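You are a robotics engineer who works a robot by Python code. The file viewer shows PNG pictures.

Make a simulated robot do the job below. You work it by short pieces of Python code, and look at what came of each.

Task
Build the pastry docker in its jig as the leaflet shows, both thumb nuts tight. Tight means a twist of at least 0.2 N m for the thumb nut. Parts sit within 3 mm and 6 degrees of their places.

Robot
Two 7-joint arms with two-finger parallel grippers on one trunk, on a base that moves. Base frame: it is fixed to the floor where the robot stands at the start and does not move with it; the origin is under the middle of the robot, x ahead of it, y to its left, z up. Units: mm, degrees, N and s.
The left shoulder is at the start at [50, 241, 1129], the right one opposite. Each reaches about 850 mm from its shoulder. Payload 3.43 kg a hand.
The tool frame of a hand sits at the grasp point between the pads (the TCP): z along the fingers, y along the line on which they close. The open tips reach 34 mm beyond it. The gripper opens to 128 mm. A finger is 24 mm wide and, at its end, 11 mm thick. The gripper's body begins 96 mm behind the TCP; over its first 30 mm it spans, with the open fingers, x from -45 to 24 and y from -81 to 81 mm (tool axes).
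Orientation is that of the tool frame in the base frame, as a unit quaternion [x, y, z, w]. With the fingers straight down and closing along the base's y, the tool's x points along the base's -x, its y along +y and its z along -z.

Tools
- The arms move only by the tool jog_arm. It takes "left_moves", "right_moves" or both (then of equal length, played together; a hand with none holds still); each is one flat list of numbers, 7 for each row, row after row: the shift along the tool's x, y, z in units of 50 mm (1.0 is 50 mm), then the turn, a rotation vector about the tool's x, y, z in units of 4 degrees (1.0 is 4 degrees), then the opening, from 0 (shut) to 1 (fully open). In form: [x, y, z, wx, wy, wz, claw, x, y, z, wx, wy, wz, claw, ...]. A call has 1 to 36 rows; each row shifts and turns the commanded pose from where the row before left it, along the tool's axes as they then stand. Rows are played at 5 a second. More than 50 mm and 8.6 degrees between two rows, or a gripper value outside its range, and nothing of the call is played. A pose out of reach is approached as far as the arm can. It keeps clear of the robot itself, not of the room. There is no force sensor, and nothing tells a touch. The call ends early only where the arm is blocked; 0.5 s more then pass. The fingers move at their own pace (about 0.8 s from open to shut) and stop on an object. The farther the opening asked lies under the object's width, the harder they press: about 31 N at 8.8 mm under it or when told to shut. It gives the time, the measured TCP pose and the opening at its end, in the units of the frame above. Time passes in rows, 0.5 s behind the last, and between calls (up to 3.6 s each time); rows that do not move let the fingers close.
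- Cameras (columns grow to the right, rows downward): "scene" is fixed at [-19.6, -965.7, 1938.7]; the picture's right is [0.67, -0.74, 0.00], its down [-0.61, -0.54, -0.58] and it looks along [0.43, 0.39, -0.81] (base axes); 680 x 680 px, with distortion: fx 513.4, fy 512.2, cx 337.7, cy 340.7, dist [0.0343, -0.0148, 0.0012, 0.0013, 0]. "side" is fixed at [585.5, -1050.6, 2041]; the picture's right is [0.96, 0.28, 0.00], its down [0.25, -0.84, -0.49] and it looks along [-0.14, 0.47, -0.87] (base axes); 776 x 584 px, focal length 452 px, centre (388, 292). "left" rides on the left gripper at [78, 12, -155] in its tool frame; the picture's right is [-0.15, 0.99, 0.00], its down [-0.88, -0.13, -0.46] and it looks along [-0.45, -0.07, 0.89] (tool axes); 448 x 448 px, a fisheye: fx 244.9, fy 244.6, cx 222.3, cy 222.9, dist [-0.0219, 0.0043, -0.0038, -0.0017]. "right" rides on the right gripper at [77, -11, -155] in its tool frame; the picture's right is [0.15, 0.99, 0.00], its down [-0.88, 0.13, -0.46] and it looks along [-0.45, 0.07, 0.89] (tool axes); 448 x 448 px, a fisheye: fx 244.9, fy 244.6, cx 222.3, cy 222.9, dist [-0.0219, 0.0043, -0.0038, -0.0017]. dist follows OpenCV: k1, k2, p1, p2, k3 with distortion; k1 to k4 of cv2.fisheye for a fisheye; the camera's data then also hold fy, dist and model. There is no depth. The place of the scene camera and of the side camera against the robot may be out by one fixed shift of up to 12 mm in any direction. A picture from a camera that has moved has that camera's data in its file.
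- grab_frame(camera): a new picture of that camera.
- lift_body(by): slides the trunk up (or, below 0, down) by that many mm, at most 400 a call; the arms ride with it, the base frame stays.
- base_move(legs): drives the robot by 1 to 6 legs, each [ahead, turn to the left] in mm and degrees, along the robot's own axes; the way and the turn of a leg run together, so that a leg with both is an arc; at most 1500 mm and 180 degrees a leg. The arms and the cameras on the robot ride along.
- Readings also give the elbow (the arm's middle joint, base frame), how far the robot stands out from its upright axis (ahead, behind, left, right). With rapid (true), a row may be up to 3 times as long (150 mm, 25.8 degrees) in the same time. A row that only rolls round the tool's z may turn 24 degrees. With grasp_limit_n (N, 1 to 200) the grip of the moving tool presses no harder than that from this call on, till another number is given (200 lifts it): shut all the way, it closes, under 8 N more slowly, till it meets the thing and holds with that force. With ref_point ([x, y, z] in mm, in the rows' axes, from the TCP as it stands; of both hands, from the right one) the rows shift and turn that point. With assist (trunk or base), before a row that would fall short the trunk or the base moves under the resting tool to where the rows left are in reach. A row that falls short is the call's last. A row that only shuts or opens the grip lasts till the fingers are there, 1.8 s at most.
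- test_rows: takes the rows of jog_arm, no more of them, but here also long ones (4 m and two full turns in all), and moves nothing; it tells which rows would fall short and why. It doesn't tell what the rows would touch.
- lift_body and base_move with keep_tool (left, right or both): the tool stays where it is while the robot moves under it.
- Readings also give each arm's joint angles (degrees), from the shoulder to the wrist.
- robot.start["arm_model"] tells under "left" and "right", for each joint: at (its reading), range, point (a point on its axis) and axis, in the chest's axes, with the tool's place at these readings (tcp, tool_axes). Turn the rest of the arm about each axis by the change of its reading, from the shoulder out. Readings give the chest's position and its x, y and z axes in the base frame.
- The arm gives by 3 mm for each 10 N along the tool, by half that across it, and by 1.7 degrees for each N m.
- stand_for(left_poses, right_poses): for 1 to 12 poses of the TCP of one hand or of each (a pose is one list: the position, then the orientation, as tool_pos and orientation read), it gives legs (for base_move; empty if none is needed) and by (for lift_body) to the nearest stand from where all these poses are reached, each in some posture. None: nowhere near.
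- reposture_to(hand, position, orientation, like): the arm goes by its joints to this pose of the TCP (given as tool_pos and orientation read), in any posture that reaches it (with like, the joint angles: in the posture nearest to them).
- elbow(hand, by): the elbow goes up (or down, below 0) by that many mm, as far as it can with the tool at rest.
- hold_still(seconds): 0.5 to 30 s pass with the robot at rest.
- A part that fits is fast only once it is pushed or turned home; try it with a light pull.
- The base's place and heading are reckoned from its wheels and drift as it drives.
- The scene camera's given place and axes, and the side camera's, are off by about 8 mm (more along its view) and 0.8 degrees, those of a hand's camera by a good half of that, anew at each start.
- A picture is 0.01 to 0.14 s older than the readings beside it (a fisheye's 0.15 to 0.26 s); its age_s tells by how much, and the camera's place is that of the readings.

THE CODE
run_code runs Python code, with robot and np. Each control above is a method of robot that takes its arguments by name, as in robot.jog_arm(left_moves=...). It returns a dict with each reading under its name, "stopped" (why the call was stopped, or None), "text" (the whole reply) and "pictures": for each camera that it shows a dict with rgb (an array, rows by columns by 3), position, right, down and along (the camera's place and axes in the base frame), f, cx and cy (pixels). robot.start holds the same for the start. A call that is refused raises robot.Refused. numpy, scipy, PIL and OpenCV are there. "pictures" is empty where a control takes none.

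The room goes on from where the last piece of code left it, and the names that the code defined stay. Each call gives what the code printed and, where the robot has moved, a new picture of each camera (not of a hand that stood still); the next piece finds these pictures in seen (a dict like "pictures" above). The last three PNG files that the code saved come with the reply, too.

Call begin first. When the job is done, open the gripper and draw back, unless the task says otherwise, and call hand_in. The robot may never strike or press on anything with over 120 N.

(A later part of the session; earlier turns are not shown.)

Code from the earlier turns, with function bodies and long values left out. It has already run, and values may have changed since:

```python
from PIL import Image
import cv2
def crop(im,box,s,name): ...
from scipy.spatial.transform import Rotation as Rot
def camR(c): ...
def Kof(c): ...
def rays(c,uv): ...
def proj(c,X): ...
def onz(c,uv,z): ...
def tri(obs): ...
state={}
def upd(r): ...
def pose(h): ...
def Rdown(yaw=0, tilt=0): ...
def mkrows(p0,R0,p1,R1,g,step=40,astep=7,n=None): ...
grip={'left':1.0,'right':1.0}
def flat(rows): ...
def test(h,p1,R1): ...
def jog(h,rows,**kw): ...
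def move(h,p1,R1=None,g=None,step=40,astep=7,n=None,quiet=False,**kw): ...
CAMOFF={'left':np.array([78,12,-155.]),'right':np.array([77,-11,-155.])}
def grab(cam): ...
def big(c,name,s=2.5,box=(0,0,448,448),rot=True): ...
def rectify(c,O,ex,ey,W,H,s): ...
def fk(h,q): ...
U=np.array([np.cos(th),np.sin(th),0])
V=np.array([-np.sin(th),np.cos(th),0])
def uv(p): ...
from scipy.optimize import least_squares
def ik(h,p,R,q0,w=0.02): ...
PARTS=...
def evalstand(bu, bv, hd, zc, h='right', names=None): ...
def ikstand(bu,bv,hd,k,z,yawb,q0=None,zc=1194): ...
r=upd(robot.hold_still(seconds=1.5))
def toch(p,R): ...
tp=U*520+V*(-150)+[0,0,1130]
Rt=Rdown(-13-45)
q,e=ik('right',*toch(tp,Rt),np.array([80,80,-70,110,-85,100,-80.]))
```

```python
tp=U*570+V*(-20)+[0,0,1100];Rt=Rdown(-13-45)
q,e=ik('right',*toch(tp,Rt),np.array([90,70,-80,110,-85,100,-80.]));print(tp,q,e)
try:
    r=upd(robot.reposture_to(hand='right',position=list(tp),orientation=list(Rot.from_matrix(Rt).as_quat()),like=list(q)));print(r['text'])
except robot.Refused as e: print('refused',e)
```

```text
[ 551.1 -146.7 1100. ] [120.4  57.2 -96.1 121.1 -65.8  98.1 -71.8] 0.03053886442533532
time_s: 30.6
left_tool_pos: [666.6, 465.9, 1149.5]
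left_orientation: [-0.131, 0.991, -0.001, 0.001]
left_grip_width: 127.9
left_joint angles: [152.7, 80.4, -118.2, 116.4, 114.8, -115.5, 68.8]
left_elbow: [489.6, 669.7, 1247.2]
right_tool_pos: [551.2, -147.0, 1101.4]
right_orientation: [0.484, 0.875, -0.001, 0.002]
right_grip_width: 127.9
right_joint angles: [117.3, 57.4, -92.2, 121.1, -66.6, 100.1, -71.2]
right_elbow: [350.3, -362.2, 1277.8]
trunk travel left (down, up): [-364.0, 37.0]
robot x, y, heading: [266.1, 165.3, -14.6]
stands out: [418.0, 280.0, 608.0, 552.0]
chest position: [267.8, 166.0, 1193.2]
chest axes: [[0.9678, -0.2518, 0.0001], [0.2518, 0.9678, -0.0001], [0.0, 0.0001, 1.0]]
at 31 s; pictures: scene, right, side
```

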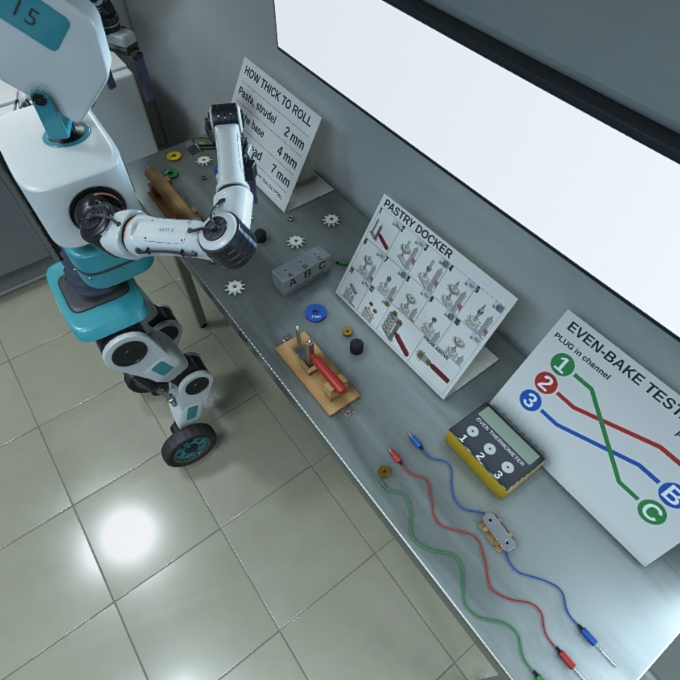

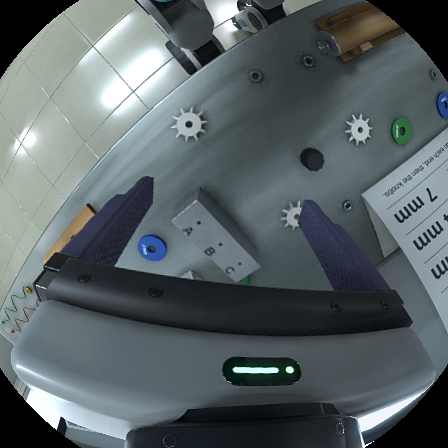

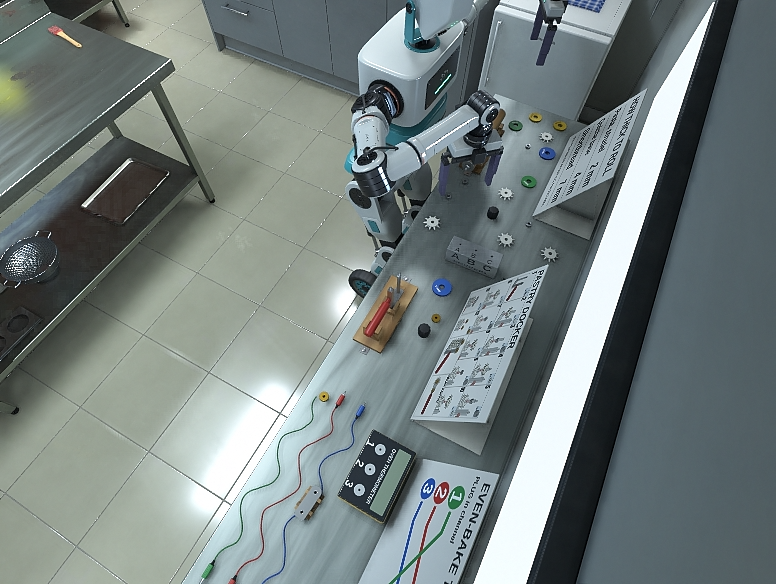

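```python
VIEWS=[]
def look(h='right',wait=0.6):
    if wait: upd(robot.hold_still(seconds=wait))
    r=robot.grab_frame(camera=h); c=dict(r['pictures'][h])
    if h+'_tool_pos' in r: upd(r)
    c['tcp'],c['R']=pose(h); c['w']=state[h+'_grip_width']; c['h']=h
    return c
def B(u,v,z): return U*u+V*v+np.array([0,0,z])
def goto(p,yaw,tilt=0,h='right',**kw):
    # turn through yaw in steps below 170 degrees, tracking the unwrapped yaw
    global YAW
    p=np.array(p,float)
    while abs(yaw-YAW)>120:
        YAW+=np.sign(yaw-YAW)*100; move(h,pose(h)[0],Rdown(YAW),quiet=True,astep=8)
    YAW=yaw
    return move(h,p,Rdown(yaw,tilt),**kw)
YAW=-58
print(robot.grab_frame(camera='right').keys())
for (u,v,z,yw,t) in [(610,-70,1060,-13,0),(640,-90,1030,-50,0),(650,-110,1040,-103,0),(620,-90,1080,-103,0),(640,-110,1030,-150,0),(620,-110,1030,-193,0),(640,-70,1040,-240,0),(640,-70,1030,-283,0)]:
    goto(B(u,v,z),yw,t); c=look(); VIEWS.append(c)
    print('   ',c['tcp']-B(u,v,z),c['R'].T@(c['position']-c['tcp']),(c['R'].T@c['along'])*1000,(c['R'].T@c['right'])*1000)
def sheet(cs,name,cols=4,s=1):
    ims=[c['rgb'][:300] for c in cs]
    while len(ims)%cols: ims.append(ims[0]*0)
    I=np.vstack([np.hstack(ims[i:i+cols]) for i in range(0,len(ims),cols)])
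    Image.fromarray(I).resize((int(I.shape[1]*s),int(I.shape[0]*s))).save(name)
sheet(VIEWS,'a.png',3)
```

```text
dict_keys(['stopped', 'text', 'taken', 'pictures'])
right at [ 579.3 -204.  1058.1] err [ 0.3  0.4 -1.9] ang 0.52 w 127.9 J [ 107.7   62.4  -91.8  114.9  -76.3   99.2 -128. ] t 32.5
    [ 0.2  0.5 -2.2] [  79.5  -11.6 -156. ] [-451.2   69.   889.7] [146.9 989.2  -2.4]
right at [ 603.5 -230.4 1030.4] err [-0.3  0.2  0.4] ang 0.26 w 127.9 J [105.7  62.2 -96.1 109.3 -80.3  94.7 -97.3] t 34.6
    [-0.4  0.3  0.5] [  80.1  -10.7 -155.8] [-450.6   66.6  890.2] [149.  988.8   1.4]
right at [ 609.1 -252.4 1039.8] err [ 0.1 -0.1 -0.2] ang 0.14 w 127.9 J [107.4  62.6 -97.1 105.4 -80.1  96.1 -48.8] t 37.2
    [ 0.2  0.1 -0.2] [  77.8  -12.6 -156.8] [-451.1   67.8  890. ] [147.1 989.1  -0.9]
right at [ 584.5 -226.6 1081.9] err [ 0.2 -0.5  1.9] ang 0.27 w 127.9 J [111.7  62.9 -93.5 110.7 -75.3 101.3 -42.9] t 38.6
    [ 0.  -0.5  1.7] [  78.9  -11.  -153.4] [-449.4   65.   890.9] [146.8 989.2   1.9]
right at [ 599.3 -249.9 1029. ] err [ 0.   0.2 -1. ] ang 0.67 w 127.9 J [ 109.5   64.  -100.6  107.9  -79.4   94.3   -0.7] t 40.9
    [-0.1  0.4 -0.7] [  76.5  -12.4 -154.7] [-450.4   65.7  890.4] [145.9 989.3   0.9]
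right at [ 579.3 -245.  1029.4] err [-0.5  0.6 -0.6] ang 0.33 w 127.9 J [ 111.4   67.1 -101.7  113.   -79.6   94.2   44. ] t 43.2
    [-0.3  0.5 -0.6] [  77.2  -10.8 -155.2] [-448.8   66.6  891.2] [148.1 989.    0.6]
right at [ 608.9 -211.9 1040. ] err [ 0.7 -0.8  0. ] ang 0.30 w 127.9 J [ 112.3   58.8 -102.3  109.3  -76.8   92.7   94.9] t 45.5
    [ 0.7 -1.3 -0.2] [  77.2  -10.6 -155.1] [-451.2   67.7  889.8] [148.1 989.   -0.2]
right at [ 606.6 -210.8 1030.4] err [-1.6  0.3  0.4] ang 0.37 w 127.9 J [ 113.6   58.9 -105.4  110.3  -77.2   90.3  138.2] t 47.9
    [-1.7  0.3  0.4] [  77.4  -12.4 -155.5] [-450.5   66.6  890.3] [145.6 989.4  -0.4]
at 48 s; pictures: scene, right, side, a.png
```

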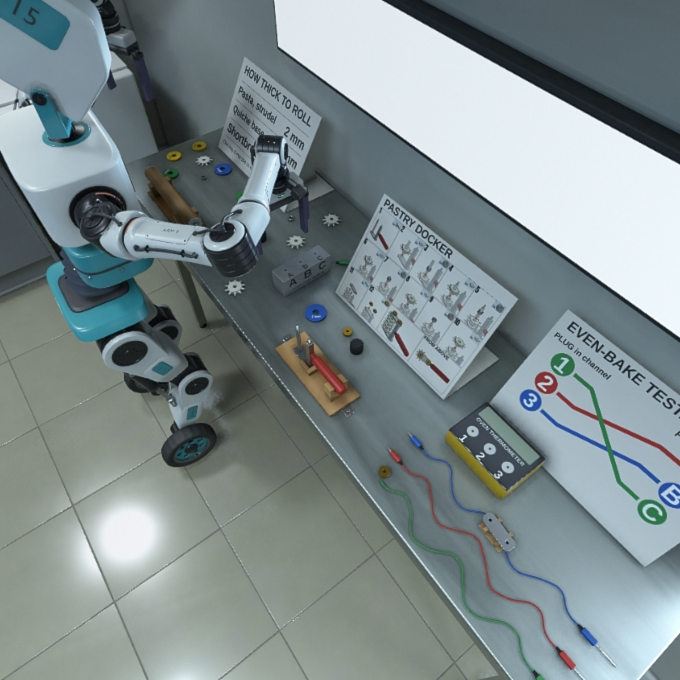

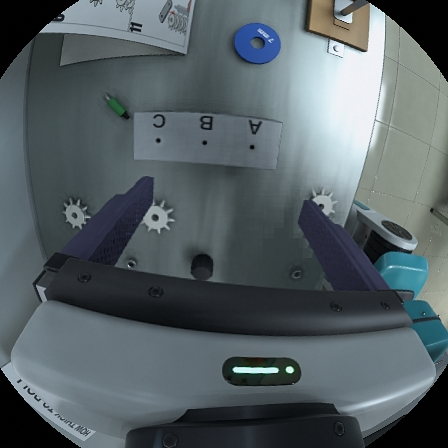

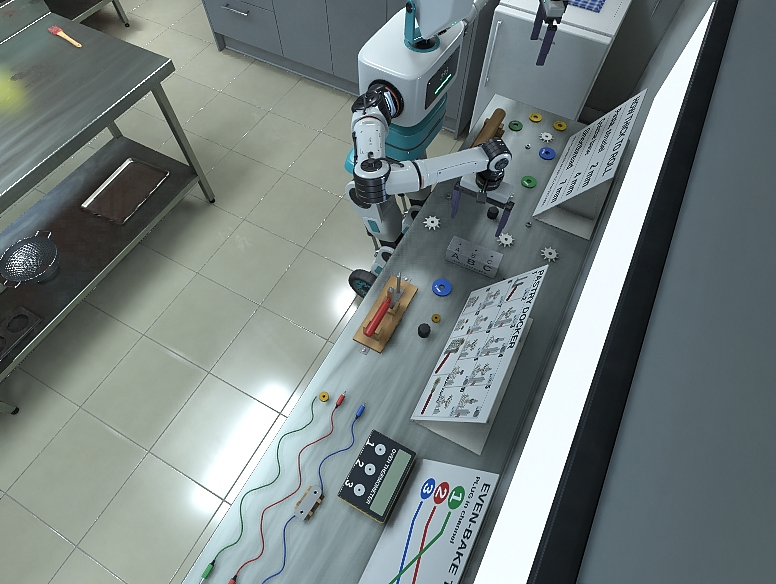

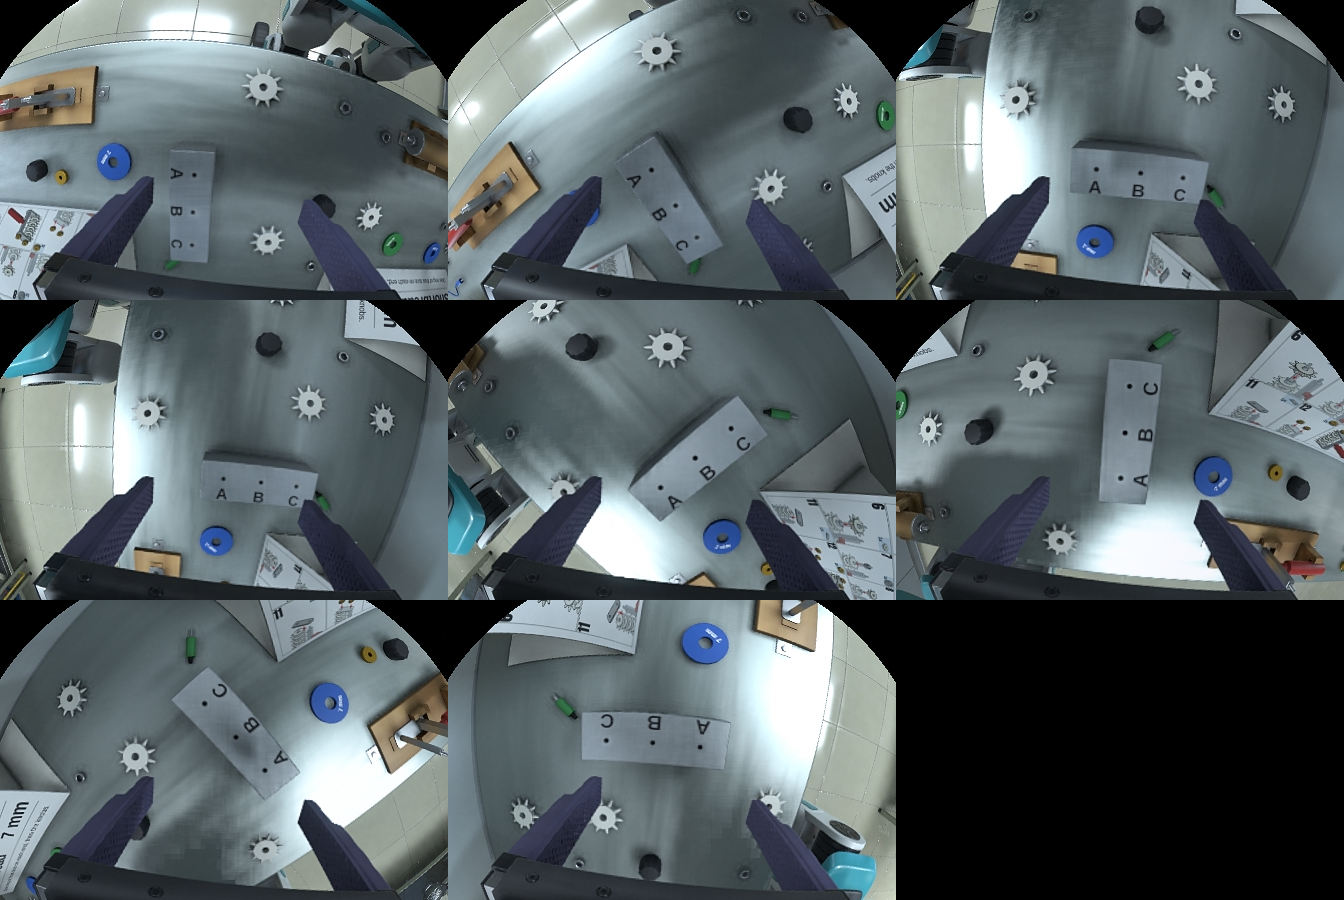

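```python
from scipy import ndimage as ndi
def gray(c): return c['rgb'].astype(np.float32).mean(2)
def dot(c,px,r=3.5,search=3):
    g=gray(c);s=ndi.gaussian_filter(g,1.2)
    x,y=int(round(px[0])),int(round(px[1]))
    w=s[y-search:y+search+1,x-search:x+search+1];j,i=np.unravel_index(w.argmin(),w.shape);x+=i-search;y+=j-search
    yy,xx=np.mgrid[y-7:y+8,x-7:x+8];G=g[y-7:y+8,x-7:x+8];cx,cy=x,y
    for _ in range(4):
        d=np.hypot(xx-cx,yy-cy);bg=np.median(G[(d>r+.5)&(d<r+2.5)]);W=np.clip(bg-G-0.1*(bg-G.min()),0,None)*(d<r+.5)
        cx,cy=(W*xx).sum()/W.sum(),(W*yy).sum()/W.sum()
    return np.array([cx,cy])
man=[[(194,175),(192,212),(191,245)],[(203,170),(227,205),(248,237)],[(203,170),(244,172),(286,176)],[(223,179),(260,182),(296,186)],
[(212,187),(246,158),(283,128)],[(224,179),(228,133),(233,86)],[(264,170),(236,137),(205,103)],[(252,147),(205,143),(158,140)]]
OBS=[]
for i,m in enumerate(man):
    for j,p in enumerate(m): OBS.append((i,j,dot(VIEWS[i],p)))
CA=np.array([[0.1476,0.9891,0],[-0.881,0.1312,-0.4547],[-0.4500,0.0670,0.8905]]);u_,_,v_=np.linalg.svd(CA);CA=u_@v_
def camfrom(c,x,mode):
    d=dict(c)
    if mode=='cam':
        M=camR(c);Rt=M.T@CA; pos=c['position']+Rt@x[:3]
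    else:
        Rt=c['R'];pos=c['tcp']+Rt@(CAMOFF['right']+x[:3])
    M=(Rt@Rot.from_rotvec(x[3:6],degrees=True).as_matrix()@CA.T).T
    d['position']=pos;d['right'],d['down'],d['along']=M
    return d
def ba(mode,npts,OBS):
    X0=[tri([(VIEWS[i],p) for i,j,p in OBS if j==k])[0] for k in range(npts)]
    def f(x):
        cs=[camfrom(c,x,mode) for c in VIEWS];X=x[6:].reshape(-1,3)
        return np.concatenate([proj(cs[i],X[j])[0]-p for i,j,p in OBS]+[x[:3]/5*.5,x[3:6]/.5*.5])
    s=least_squares(f,np.r_[np.zeros(6),np.ravel(X0)])
    np.set_printoptions(precision=2)
    print(mode,s.x[:6],'rms',np.sqrt(np.mean(s.fun[:-6]**2)));print(s.x[6:].reshape(-1,3));
    return s
for m in ('cam','tcp'):
    s=ba(m,3,OBS);print(s.fun[:-6].reshape(8,-1))
```

```text
cam [-0.36 -6.29 -3.29 -0.47 -0.76  0.56] rms 0.41280190668692124
[[ 578.75 -242.61  932.64]
 [ 628.   -251.42  932.84]
 [ 677.04 -260.15  933.61]]
[[ 0.23  0.11  0.26  0.1   0.26  0.03]
 [-0.81  0.58 -0.78  0.51 -0.87  0.34]
 [ 0.18 -0.72  0.07 -0.61 -0.12 -0.53]
 [ 0.01  0.26  0.15  0.3   0.28  0.46]
 [ 0.34 -0.56  0.33 -0.54  0.31 -0.35]
 [-0.07  0.45 -0.05  0.5  -0.09  0.3 ]
 [-0.51  0.02 -0.44 -0.07 -0.51 -0.04]
 [ 0.7  -0.19  0.65 -0.14  0.49 -0.03]]
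tcp [-3.09 -6.41  1.97 -0.24 -0.05 -0.1 ] rms 0.33799114188342205
[[ 579.57 -243.23  926.89]
 [ 628.73 -251.43  926.58]
 [ 678.03 -259.65  926.43]]
[[ 0.1   0.01  0.11  0.14  0.08  0.26]
 [-0.14 -0.35 -0.02 -0.3   0.04 -0.27]
 [-0.07  0.08 -0.04  0.14  0.01  0.11]
 [ 0.47 -0.16  0.32 -0.23  0.26 -0.21]
 [-0.31  0.02 -0.51 -0.01 -0.71  0.06]
 [ 0.71 -0.03  0.68 -0.05  0.6  -0.18]
 [ 0.06  0.65  0.14  0.51  0.15  0.48]
 [-0.65 -0.14 -0.62 -0.2  -0.59 -0.31]]
at 48 s; pictures: none, as the robot has not moved
```

```python
cmd={}
def sync(h):
    p,R=pose(h);cmd[h]=(p.copy(),R.copy())
def move(h,p1,R1=None,g=None,step=40,astep=7,n=None,quiet=False,**kw):
    p0,R0_=cmd[h]
    if R1 is None: R1=R0_
    if g is not None: grip[h]=g
    p1=np.array(p1,float)
    r=jog(h,mkrows(p0,R0_,p1,R1,grip[h],step,astep,n),**kw)
    cmd[h]=(p1,R1)
    p,R=pose(h)
    if not quiet or r['stopped']: print(h,'cmd',p1,'err',p-p1,'rot',Rot.from_matrix(R@R1.T).as_rotvec(degrees=True),'w',state[h+'_grip_width'],'J',np.round(state[h+'_joint angles']).astype(int),'t',state['time_s'])
    if r['stopped']: raise RuntimeError('stopped: '+str(r['stopped']))
    return r
def goto(p,yaw,tilt=0,h='right',**kw):
    global YAW
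    p=np.array(p,float)
    n=int(np.ceil(abs(yaw-YAW)/120+1e-9)); p0=cmd[h][0]; y0=YAW
    for i in range(1,n):
        YAW=y0+(yaw-y0)*i/n; move(h,p0+(p-p0)*i/n,Rdown(YAW),quiet=True,astep=8)
    YAW=yaw
    return move(h,p,Rdown(yaw,tilt),**kw)
_look=look
def look(h='right',wait=0.6):
    c=_look(h,wait);c['cp'],c['cR']=cmd[h];return c
def test(h,p1,R1):
    p0,R0_=cmd[h]; rows=mkrows(p0,R0_,np.array(p1,float),R1,grip[h],step=60,astep=12)
    return robot.test_rows(**{h+'_moves':flat(rows)})['text']
sync('right');sync('left')
np.set_printoptions(precision=2)
for (u,v,z,yw,t) in [(630,-90,1040,-193,0),(630,-90,1020,-103,-20),(630,-140,1020,-103,20),(590,-120,1010,-103,0),(660,-110,1020,-40,20),(600,-110,1010,-40,-12),(620,-100,1000,-60,0)]:
    goto(B(u,v,z),yw,t); c=look(); VIEWS.append(c)
    d=camfrom(c,np.zeros(6),'cam');Rt=camR(c).T@CA
    print('   tcp',c['tcp']-c['cp'],'cam',c['position']-Rt@CAMOFF['right']-c['cp'],Rot.from_matrix(Rt@c['cR'].T).as_rotvec(degrees=True))
sheet(VIEWS[8:],'a.png',3)
```

```text
right cmd [ 594.01 -228.38 1040.  ] err [ 1.19 -1.22  0.  ] rot [0.35 0.07 0.03] w 127.9 J [ 111   63 -101  111  -78   94   46] t 51.4
   tcp [ 1.29 -1.02  0.  ] cam [1.61 0.62 0.66] [ 0.35  0.16 -0.3 ]
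right cmd [ 594.01 -228.38 1020.  ] err [ 0.79 -0.32  0.  ] rot [ 0.02  0.18 -0.16] w 127.9 J [ 99  73 -92 107 -69  84 -58] t 55.1
   tcp [ 0.59 -0.22  0.1 ] cam [-0.79  0.62 -0.41] [ 0.    0.2  -0.41]
right cmd [ 582.84 -277.11 1020.  ] err [-0.74  1.11 -0.2 ] rot [-0.09  0.   -0.6 ] w 127.9 J [104  60 -98 113 -95 106 -39] t 57.4
   tcp [-0.64  1.11 -0.1 ] cam [-1.1   1.5   0.53] [ 0.11 -0.07 -0.6 ]
right cmd [ 548.32 -248.69 1010.  ] err [ 0.48  2.49 -0.7 ] rot [-0.11 -0.23 -0.4 ] w 127.9 J [101  74 -93 120 -84  95 -45] t 59.0
   tcp [ 0.28  2.09 -0.6 ] cam [1.2  0.69 0.92] [-0.17 -0.09 -0.53]
right cmd [ 618.78 -254.57 1020.  ] err [1.02 1.27 0.5 ] rot [-0.21  0.21 -0.2 ] w 127.9 J [ 104   67  -98  122 -102   89  -99] t 62.0
   tcp [1.02 1.37 0.4 ] cam [0.34 0.73 0.05] [-0.1   0.09 -0.32]
right cmd [ 560.3  -241.17 1010.  ] err [-0.9   0.77 -0.8 ] rot [ 0.57  0.14 -0.04] w 127.9 J [ 101   67  -95  107  -73   98 -114] t 63.9
   tcp [-0.7   0.67 -0.9 ] cam [ 0.14 -0.03  0.16] [ 0.45 -0.05 -0.22]
right cmd [ 582.03 -235.89 1000.  ] err [ 1.27  0.89 -0.6 ] rot [ 0.11  0.2  -0.26] w 127.9 J [102  66 -98 114 -84  92 -87] t 65.8
   tcp [ 1.27  0.39 -0.7 ] cam [ 0.3   0.   -0.18] [ 0.23  0.04 -0.28]
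at 66 s; pictures: scene, right, side, a.png
```

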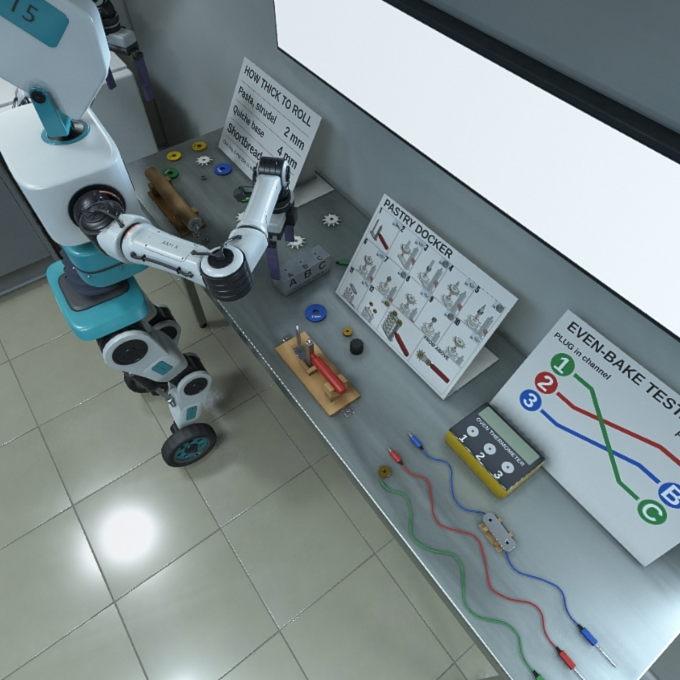

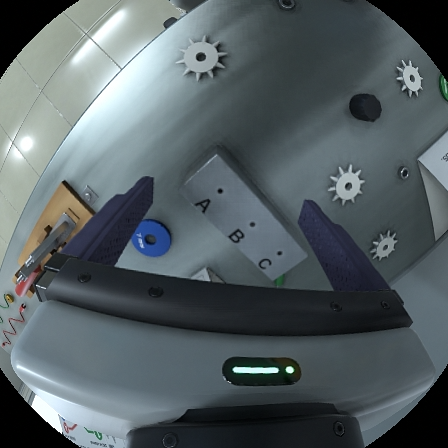

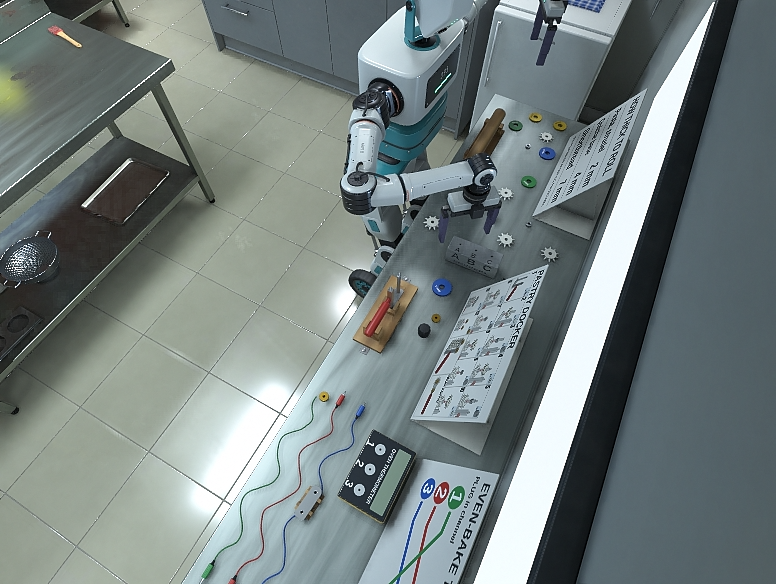

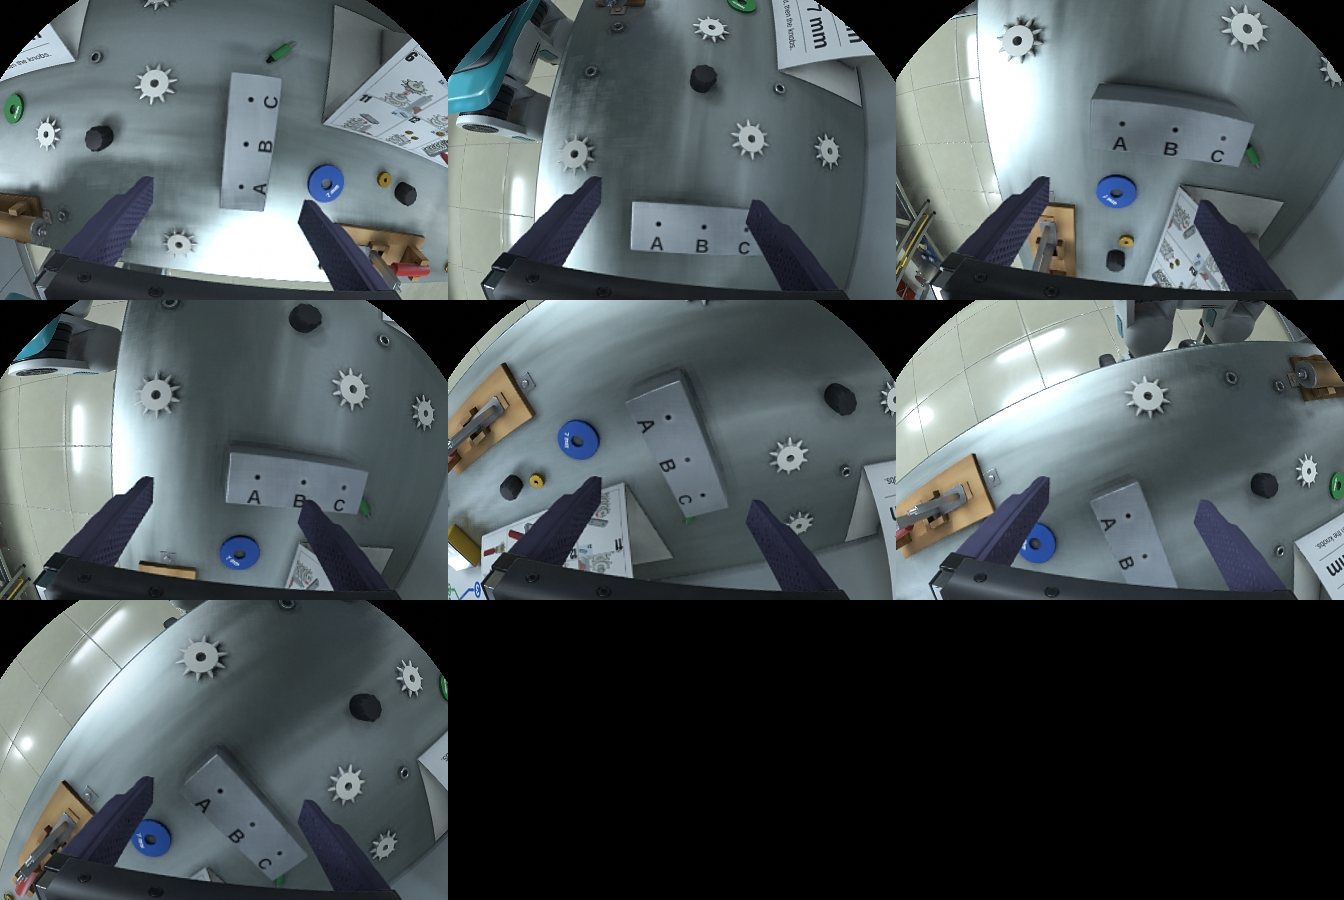

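```python
def topdown(c,ctr,half,res=4,ax=None,interp=cv2.INTER_CUBIC):
    ex,ey=ax if ax is not None else (np.array([1.,0,0]),np.array([0,1.,0]))
    t=(np.arange(int(2*half*res))+.5)/res-half
    a,b=np.meshgrid(t,t)
    X=np.asarray(ctr)+a[...,None]*ex+b[...,None]*ey
    m=proj(c,X.reshape(-1,3)).reshape(a.shape+(2,)).astype(np.float32)
    return cv2.remap(c['rgb'],m[...,0],m[...,1],interp),X,m
# mask of the gripper (open) in the right picture
GM=np.zeros((448,448),np.uint8)
cv2.fillPoly(GM,[np.array([(0,250),(55,250),(110,192),(145,172),(158,174),(158,212),(122,265),(230,282),(325,284),(294,225),(298,197),(315,196),(395,285),(448,300),(448,448),(0,448)])],1)
yy,xx=np.mgrid[:448,:448];GM[np.hypot(xx-222,yy-223)>245]=1;GM[:2]=1;GM[:,:2]=1;GM[:,-2:]=1
def blob(c,X0,rad,kind):
    I,X,m=topdown(c,X0,rad+14,3);I=I.astype(float)
    r,g,b=I[...,0],I[...,1],I[...,2]
    S={'blue':(b-(r+g)/2)/(r+g+b+30),'yellow':((r+g)/2-b)/(r+g+b+30),'green':(g-(r+b)/2)/(r+g+b+30),'black':-(r+g+b)}[kind]
    d=np.linalg.norm(X-X0,axis=2);bg=np.median(S[d>rad+9]);fg=np.median(S[(d<rad*.8)&(d>rad*.5)])
    M=ndi.binary_fill_holes(S>(bg+fg)/2);lab,n=ndi.label(M);k=lab[lab.shape[0]//2,lab.shape[1]//2]
    if k==0: return None
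    M=lab==k;Md=ndi.binary_dilation(M,iterations=4)
    mm=np.clip(m[Md].round().astype(int),0,447)
    if GM[mm[:,1],mm[:,0]].any() or Md[0].any() or Md[-1].any() or Md[:,0].any() or Md[:,-1].any(): return None
    return X[M].mean(0),np.sqrt(M.sum()/np.pi)/3
def toolpose(c,mode):
    Rc=camR(c).T@CA;pc=c['position']-Rc@CAMOFF['right']
    if mode=='cam': return pc,Rc
    if mode=='tcp': return c['tcp'],c['R']
    if mode=='cmd': return c['cp'],c['cR']
    return (pc+c['tcp'])/2,Rot.from_matrix([Rc,c['R']]).mean().as_matrix()
def camat(c,p,Rt,x):
    d=dict(c);M=(Rt@Rot.from_rotvec(x[3:6],degrees=True).as_matrix()@CA.T).T
    d['position']=p+Rt@(CAMOFF['right']+x[:3]);d['right'],d['down'],d['along']=M
    return d
def camfrom(c,x,mode): return camat(c,*toolpose(c,mode),x)
xc=np.array([-1.7,-6.3,0,-.35,-.4,.2])
dots=np.array([[579.2,-243,929.5],[628.4,-251.4,929.5],[677.5,-260,929.5]])
c0=camfrom(VIEWS[0],xc,'avg')
LM=[('blue',onz(c0,(114,161),888),28),('yellow',onz(c0,(62,177),890),13),('green',onz(c0,(393,244),888),25),('black',onz(camfrom(VIEWS[1],xc,'avg'),(349,120),900),17)]
for it in range(2):
    OBS=[]
    for i,c in enumerate(VIEWS):
        d=camfrom(c,xc,'avg')
        for j in range(3):
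            p=proj(d,dots[j])[0]
            if 8<p[0]<440 and 8<p[1]<440 and not GM[int(p[1])-4:int(p[1])+5,int(p[0])-4:int(p[0])+5].any(): OBS.append((i,j,dot(c,p)))
        for j,(k,X0,rad) in enumerate(LM):
            o=blob(d,X0,rad,k)
            if o is not None and abs(o[1]-rad)<rad*.3: OBS.append((i,j+3,proj(d,o[0])[0]))
    print([sum(1 for o in OBS if o[1]==j) for j in range(7)])
    X0=np.vstack([dots]+[l[1] for l in LM]);n=len(VIEWS)
    def f(x):
        X=x[6:27].reshape(-1,3);e=x[27:].reshape(-1,6);cs=[]
        for c,ee in zip(VIEWS,e):
            p,R=toolpose(c,'avg');cs.append(camat(c,p+ee[:3],Rot.from_rotvec(ee[3:],degrees=True).as_matrix()@R,x))
        return np.concatenate([(proj(cs[i],X[j])[0]-p)/(0.12 if j<3 else 0.3) for i,j,p in OBS]+[x[:3]/5,x[3:6]/.5,(e/[.5,.5,.5,.1,.1,.1]).ravel(),((X-X0)/20).ravel()])
    s=least_squares(f,np.r_[xc,X0.ravel(),np.zeros(6*n)],loss='soft_l1',f_scale=2)
    xc=s.x[:6];X=s.x[6:27].reshape(-1,3);dots=X[:3];LM=[(k,X[3+j],r) for j,(k,_,r) in enumerate(LM)]
    C=np.linalg.inv(s.jac.T@s.jac);print(xc,np.sqrt(np.diag(C))[:9]);print(X, np.sqrt(np.mean(s.fun[:2*len(OBS)]**2)))
E=s.x[27:].reshape(-1,6)
for c,e in zip(VIEWS[8:],E[8:]):
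    p,R=toolpose(c,'avg');R=Rot.from_rotvec(e[3:],degrees=True).as_matrix()@R
    print(p+e[:3]-c['cp'],Rot.from_matrix(R@c['cR'].T).as_rotvec(degrees=True))
```

```text
[15, 15, 13, 9, 6, 1, 8]
[-3.14 -5.4  -1.27 -0.11 -0.21 -0.16] [0.6  0.44 1.03 0.07 0.1  0.2  0.18 0.18 1.34]
[[ 579.44 -243.08  932.68]
 [ 628.21 -251.18  932.43]
 [ 677.07 -259.27  932.37]
 [ 558.55 -370.9   877.32]
 [ 565.06 -475.65  880.71]
 [ 743.85  109.88  886.27]
 [ 656.99  -57.89  884.36]] 0.41458209260626244
[15, 15, 13, 9, 6, 1, 6]
[-3.09 -5.52 -1.2  -0.14 -0.22 -0.17] [0.6  0.45 1.03 0.07 0.1  0.2  0.18 0.18 1.35]
[[ 579.45 -243.08  932.61]
 [ 628.22 -251.17  932.41]
 [ 677.07 -259.26  932.37]
 [ 558.55 -370.95  877.19]
 [ 565.06 -475.69  880.58]
 [ 743.9   109.95  886.36]
 [ 658.18  -57.04  880.99]] 0.5551023184264181
[ 0.99 -0.25  0.39] [ 0.35  0.2  -0.26]
[ 0.55  0.67 -0.16] [ 0.01  0.22 -0.31]
[-0.46  1.41  0.26] [ 0.04 -0.12 -0.53]
[ 0.76  1.62 -0.29] [-0.18 -0.12 -0.48]
[ 0.01  0.85 -0.33] [-0.13  0.19 -0.24]
[ 0.    0.62 -0.38] [ 0.48 -0.07 -0.18]
[ 0.66  0.59 -0.62] [ 0.11  0.09 -0.29]
at 66 s; pictures: none, as the robot has not moved
```

```python
def toolcam(c): return camat(c,np.zeros(3),np.eye(3),xc)
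from PIL import ImageDraw
def overlay(c,cam,polys,box,s,name=None,pts=()):
    x0,y0,x1,y1=box
    I=Image.fromarray(c['rgb'][y0:y1,x0:x1]).resize((int((x1-x0)*s),int((y1-y0)*s)),Image.BICUBIC);D=ImageDraw.Draw(I)
    for P_,col in polys:
        q=(proj(cam,P_)-[x0,y0]+.5)*s;D.line([tuple(a) for a in q],fill=col,width=1)
    for P_,col in pts:
        for a in (proj(cam,P_)-[x0,y0]+.5)*s: D.line([(a[0]-4,a[1]),(a[0]+4,a[1])],fill=col);D.line([(a[0],a[1]-4),(a[0],a[1]+4)],fill=col)
    if name: I.save(name)
    return I
def fing(w,zt=34):
    out=[]
    for sgn in (1,-1):
        y=sgn*w/2
        out.append(([(12,y,0),(12,y,zt),(-12,y,zt),(-12,y,0)],'red'));out.append(([(12,y,zt),(12,y+sgn*11,zt),(12,y+sgn*11,20)],'yellow'))
    return out
goto(B(560,-10,1000),-80)
FV=[]
for g in (1,0.4,0.12):
    move('right',cmd['right'][0],g=g,n=1);c=look(wait=1);FV.append(c);print(c['w'])
def gam(c,g=0.6):
    d=dict(c);d['rgb']=(255*(c['rgb']/255.)**g).astype(np.uint8);return d
ims=[overlay(gam(c),toolcam(c),fing(c['w']),(120,160,340,240),6) for c in FV]
Image.fromarray(np.vstack([np.array(i) for i in ims])).save('a.png')
```

```text
right cmd [ 543.63 -134.77 1000.  ] err [ 0.87  0.27 -0.6 ] rot [-0.25  0.06 -0.59] w 127.9 J [104  59 -97 130 -82  89 -44] t 67.4
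right cmd [ 543.63 -134.77 1000.  ] err [ 0.97  0.07 -0.5 ] rot [ 0.    0.   -0.43] w 127.9 J [104  59 -97 129 -82  89 -44] t 67.6
127.9
right cmd [ 543.63 -134.77 1000.  ] err [ 1.07 -0.23 -0.6 ] rot [ 0.15  0.18 -0.43] w 50.8 J [104  59 -97 129 -82  89 -44] t 70.0
50.8
right cmd [ 543.63 -134.77 1000.  ] err [ 1.07 -0.23 -0.6 ] rot [ 0.15  0.18 -0.43] w 15.0 J [104  59 -97 129 -82  89 -44] t 71.8
15.0
at 73 s; pictures: scene, right, side, a.png
```

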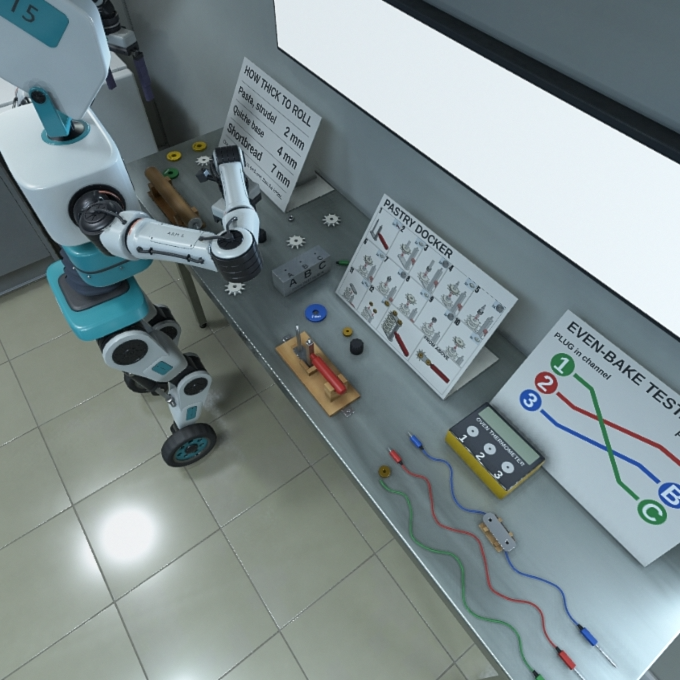

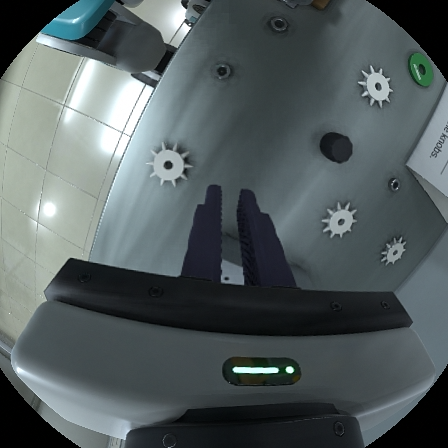

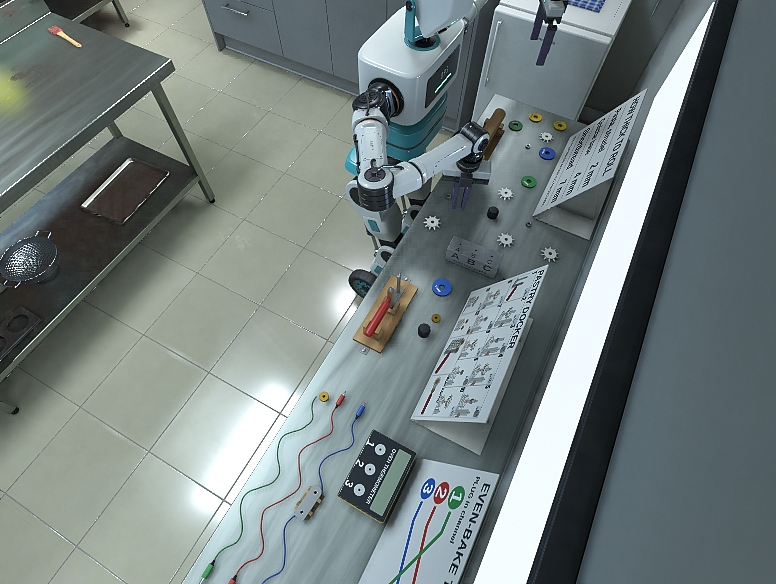

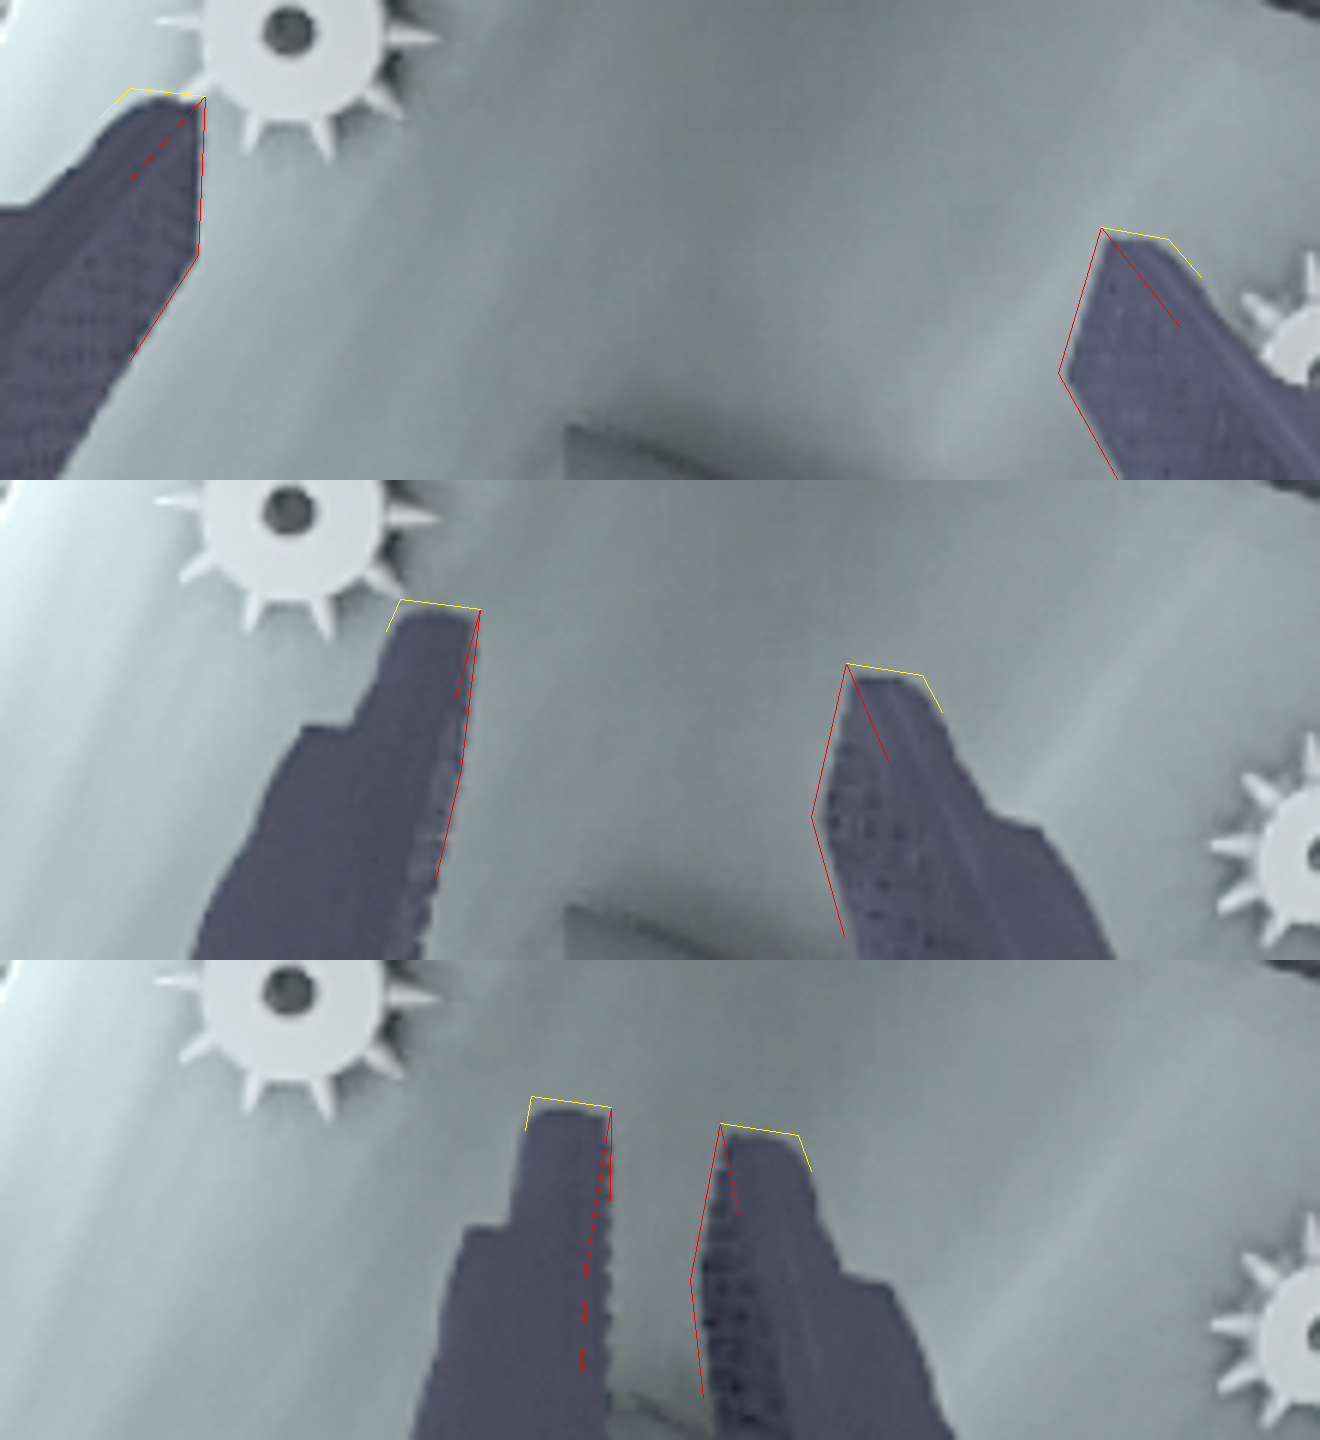

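```python
def cam(c,mode='avg'): return camfrom(c,xc,mode)
c=cam(FV[2])
for k,px in dict(w1=(168,164),s1=(223,70),s2=(278,23),w2=(339,220),w3=(377,86),w4=(393,251),s3=(395,184)).items(): print(k,onz(c,px,883),uv(onz(c,px,883)))
move('right',cmd['right'][0],g=0.7,n=1,quiet=True)
goto(B(545,20,935),-60)
c1=look(); big(c1,'a.png',3,(0,0,448,300),rot=False)
goto(B(545,20,935),-110)
c2=look(); big(c2,'b.png',3,(0,0,448,300),rot=False)
```

```text
w1 [ 475.92 -144.51  883.  ] [496.17 -34.61 883.  ]
s1 [503.05 -23.52 883.  ] [495.6   89.38 883.  ]
s2 [540.66  54.77 883.  ] [514.79 174.09 883.  ]
w2 [ 708.26 -144.27  883.  ] [722.59  17.49 883.  ]
w3 [681.25  41.78 883.  ] [654.73 192.81 883.  ]
w4 [ 844.24 -159.5   883.  ] [858.54  33.   883.  ]
s3 [771.64 -63.18 883.  ] [766.27 110.69 883.  ]
right cmd [ 535.71 -102.18  935.  ] err [ 1.09  1.48 -0.4 ] rot [ 0.16  0.04 -0.26] w 89.4 J [  95   53 -101  132  -93   83  -56] t 75.1
right cmd [ 535.71 -102.18  935.  ] err [1.89 1.28 0.5 ] rot [ 0.03  0.16 -0.62] w 89.4 J [  94   54 -101  132  -93   82   -6] t 77.8
at 78 s; pictures: scene, right, side, a.png, b.png
```

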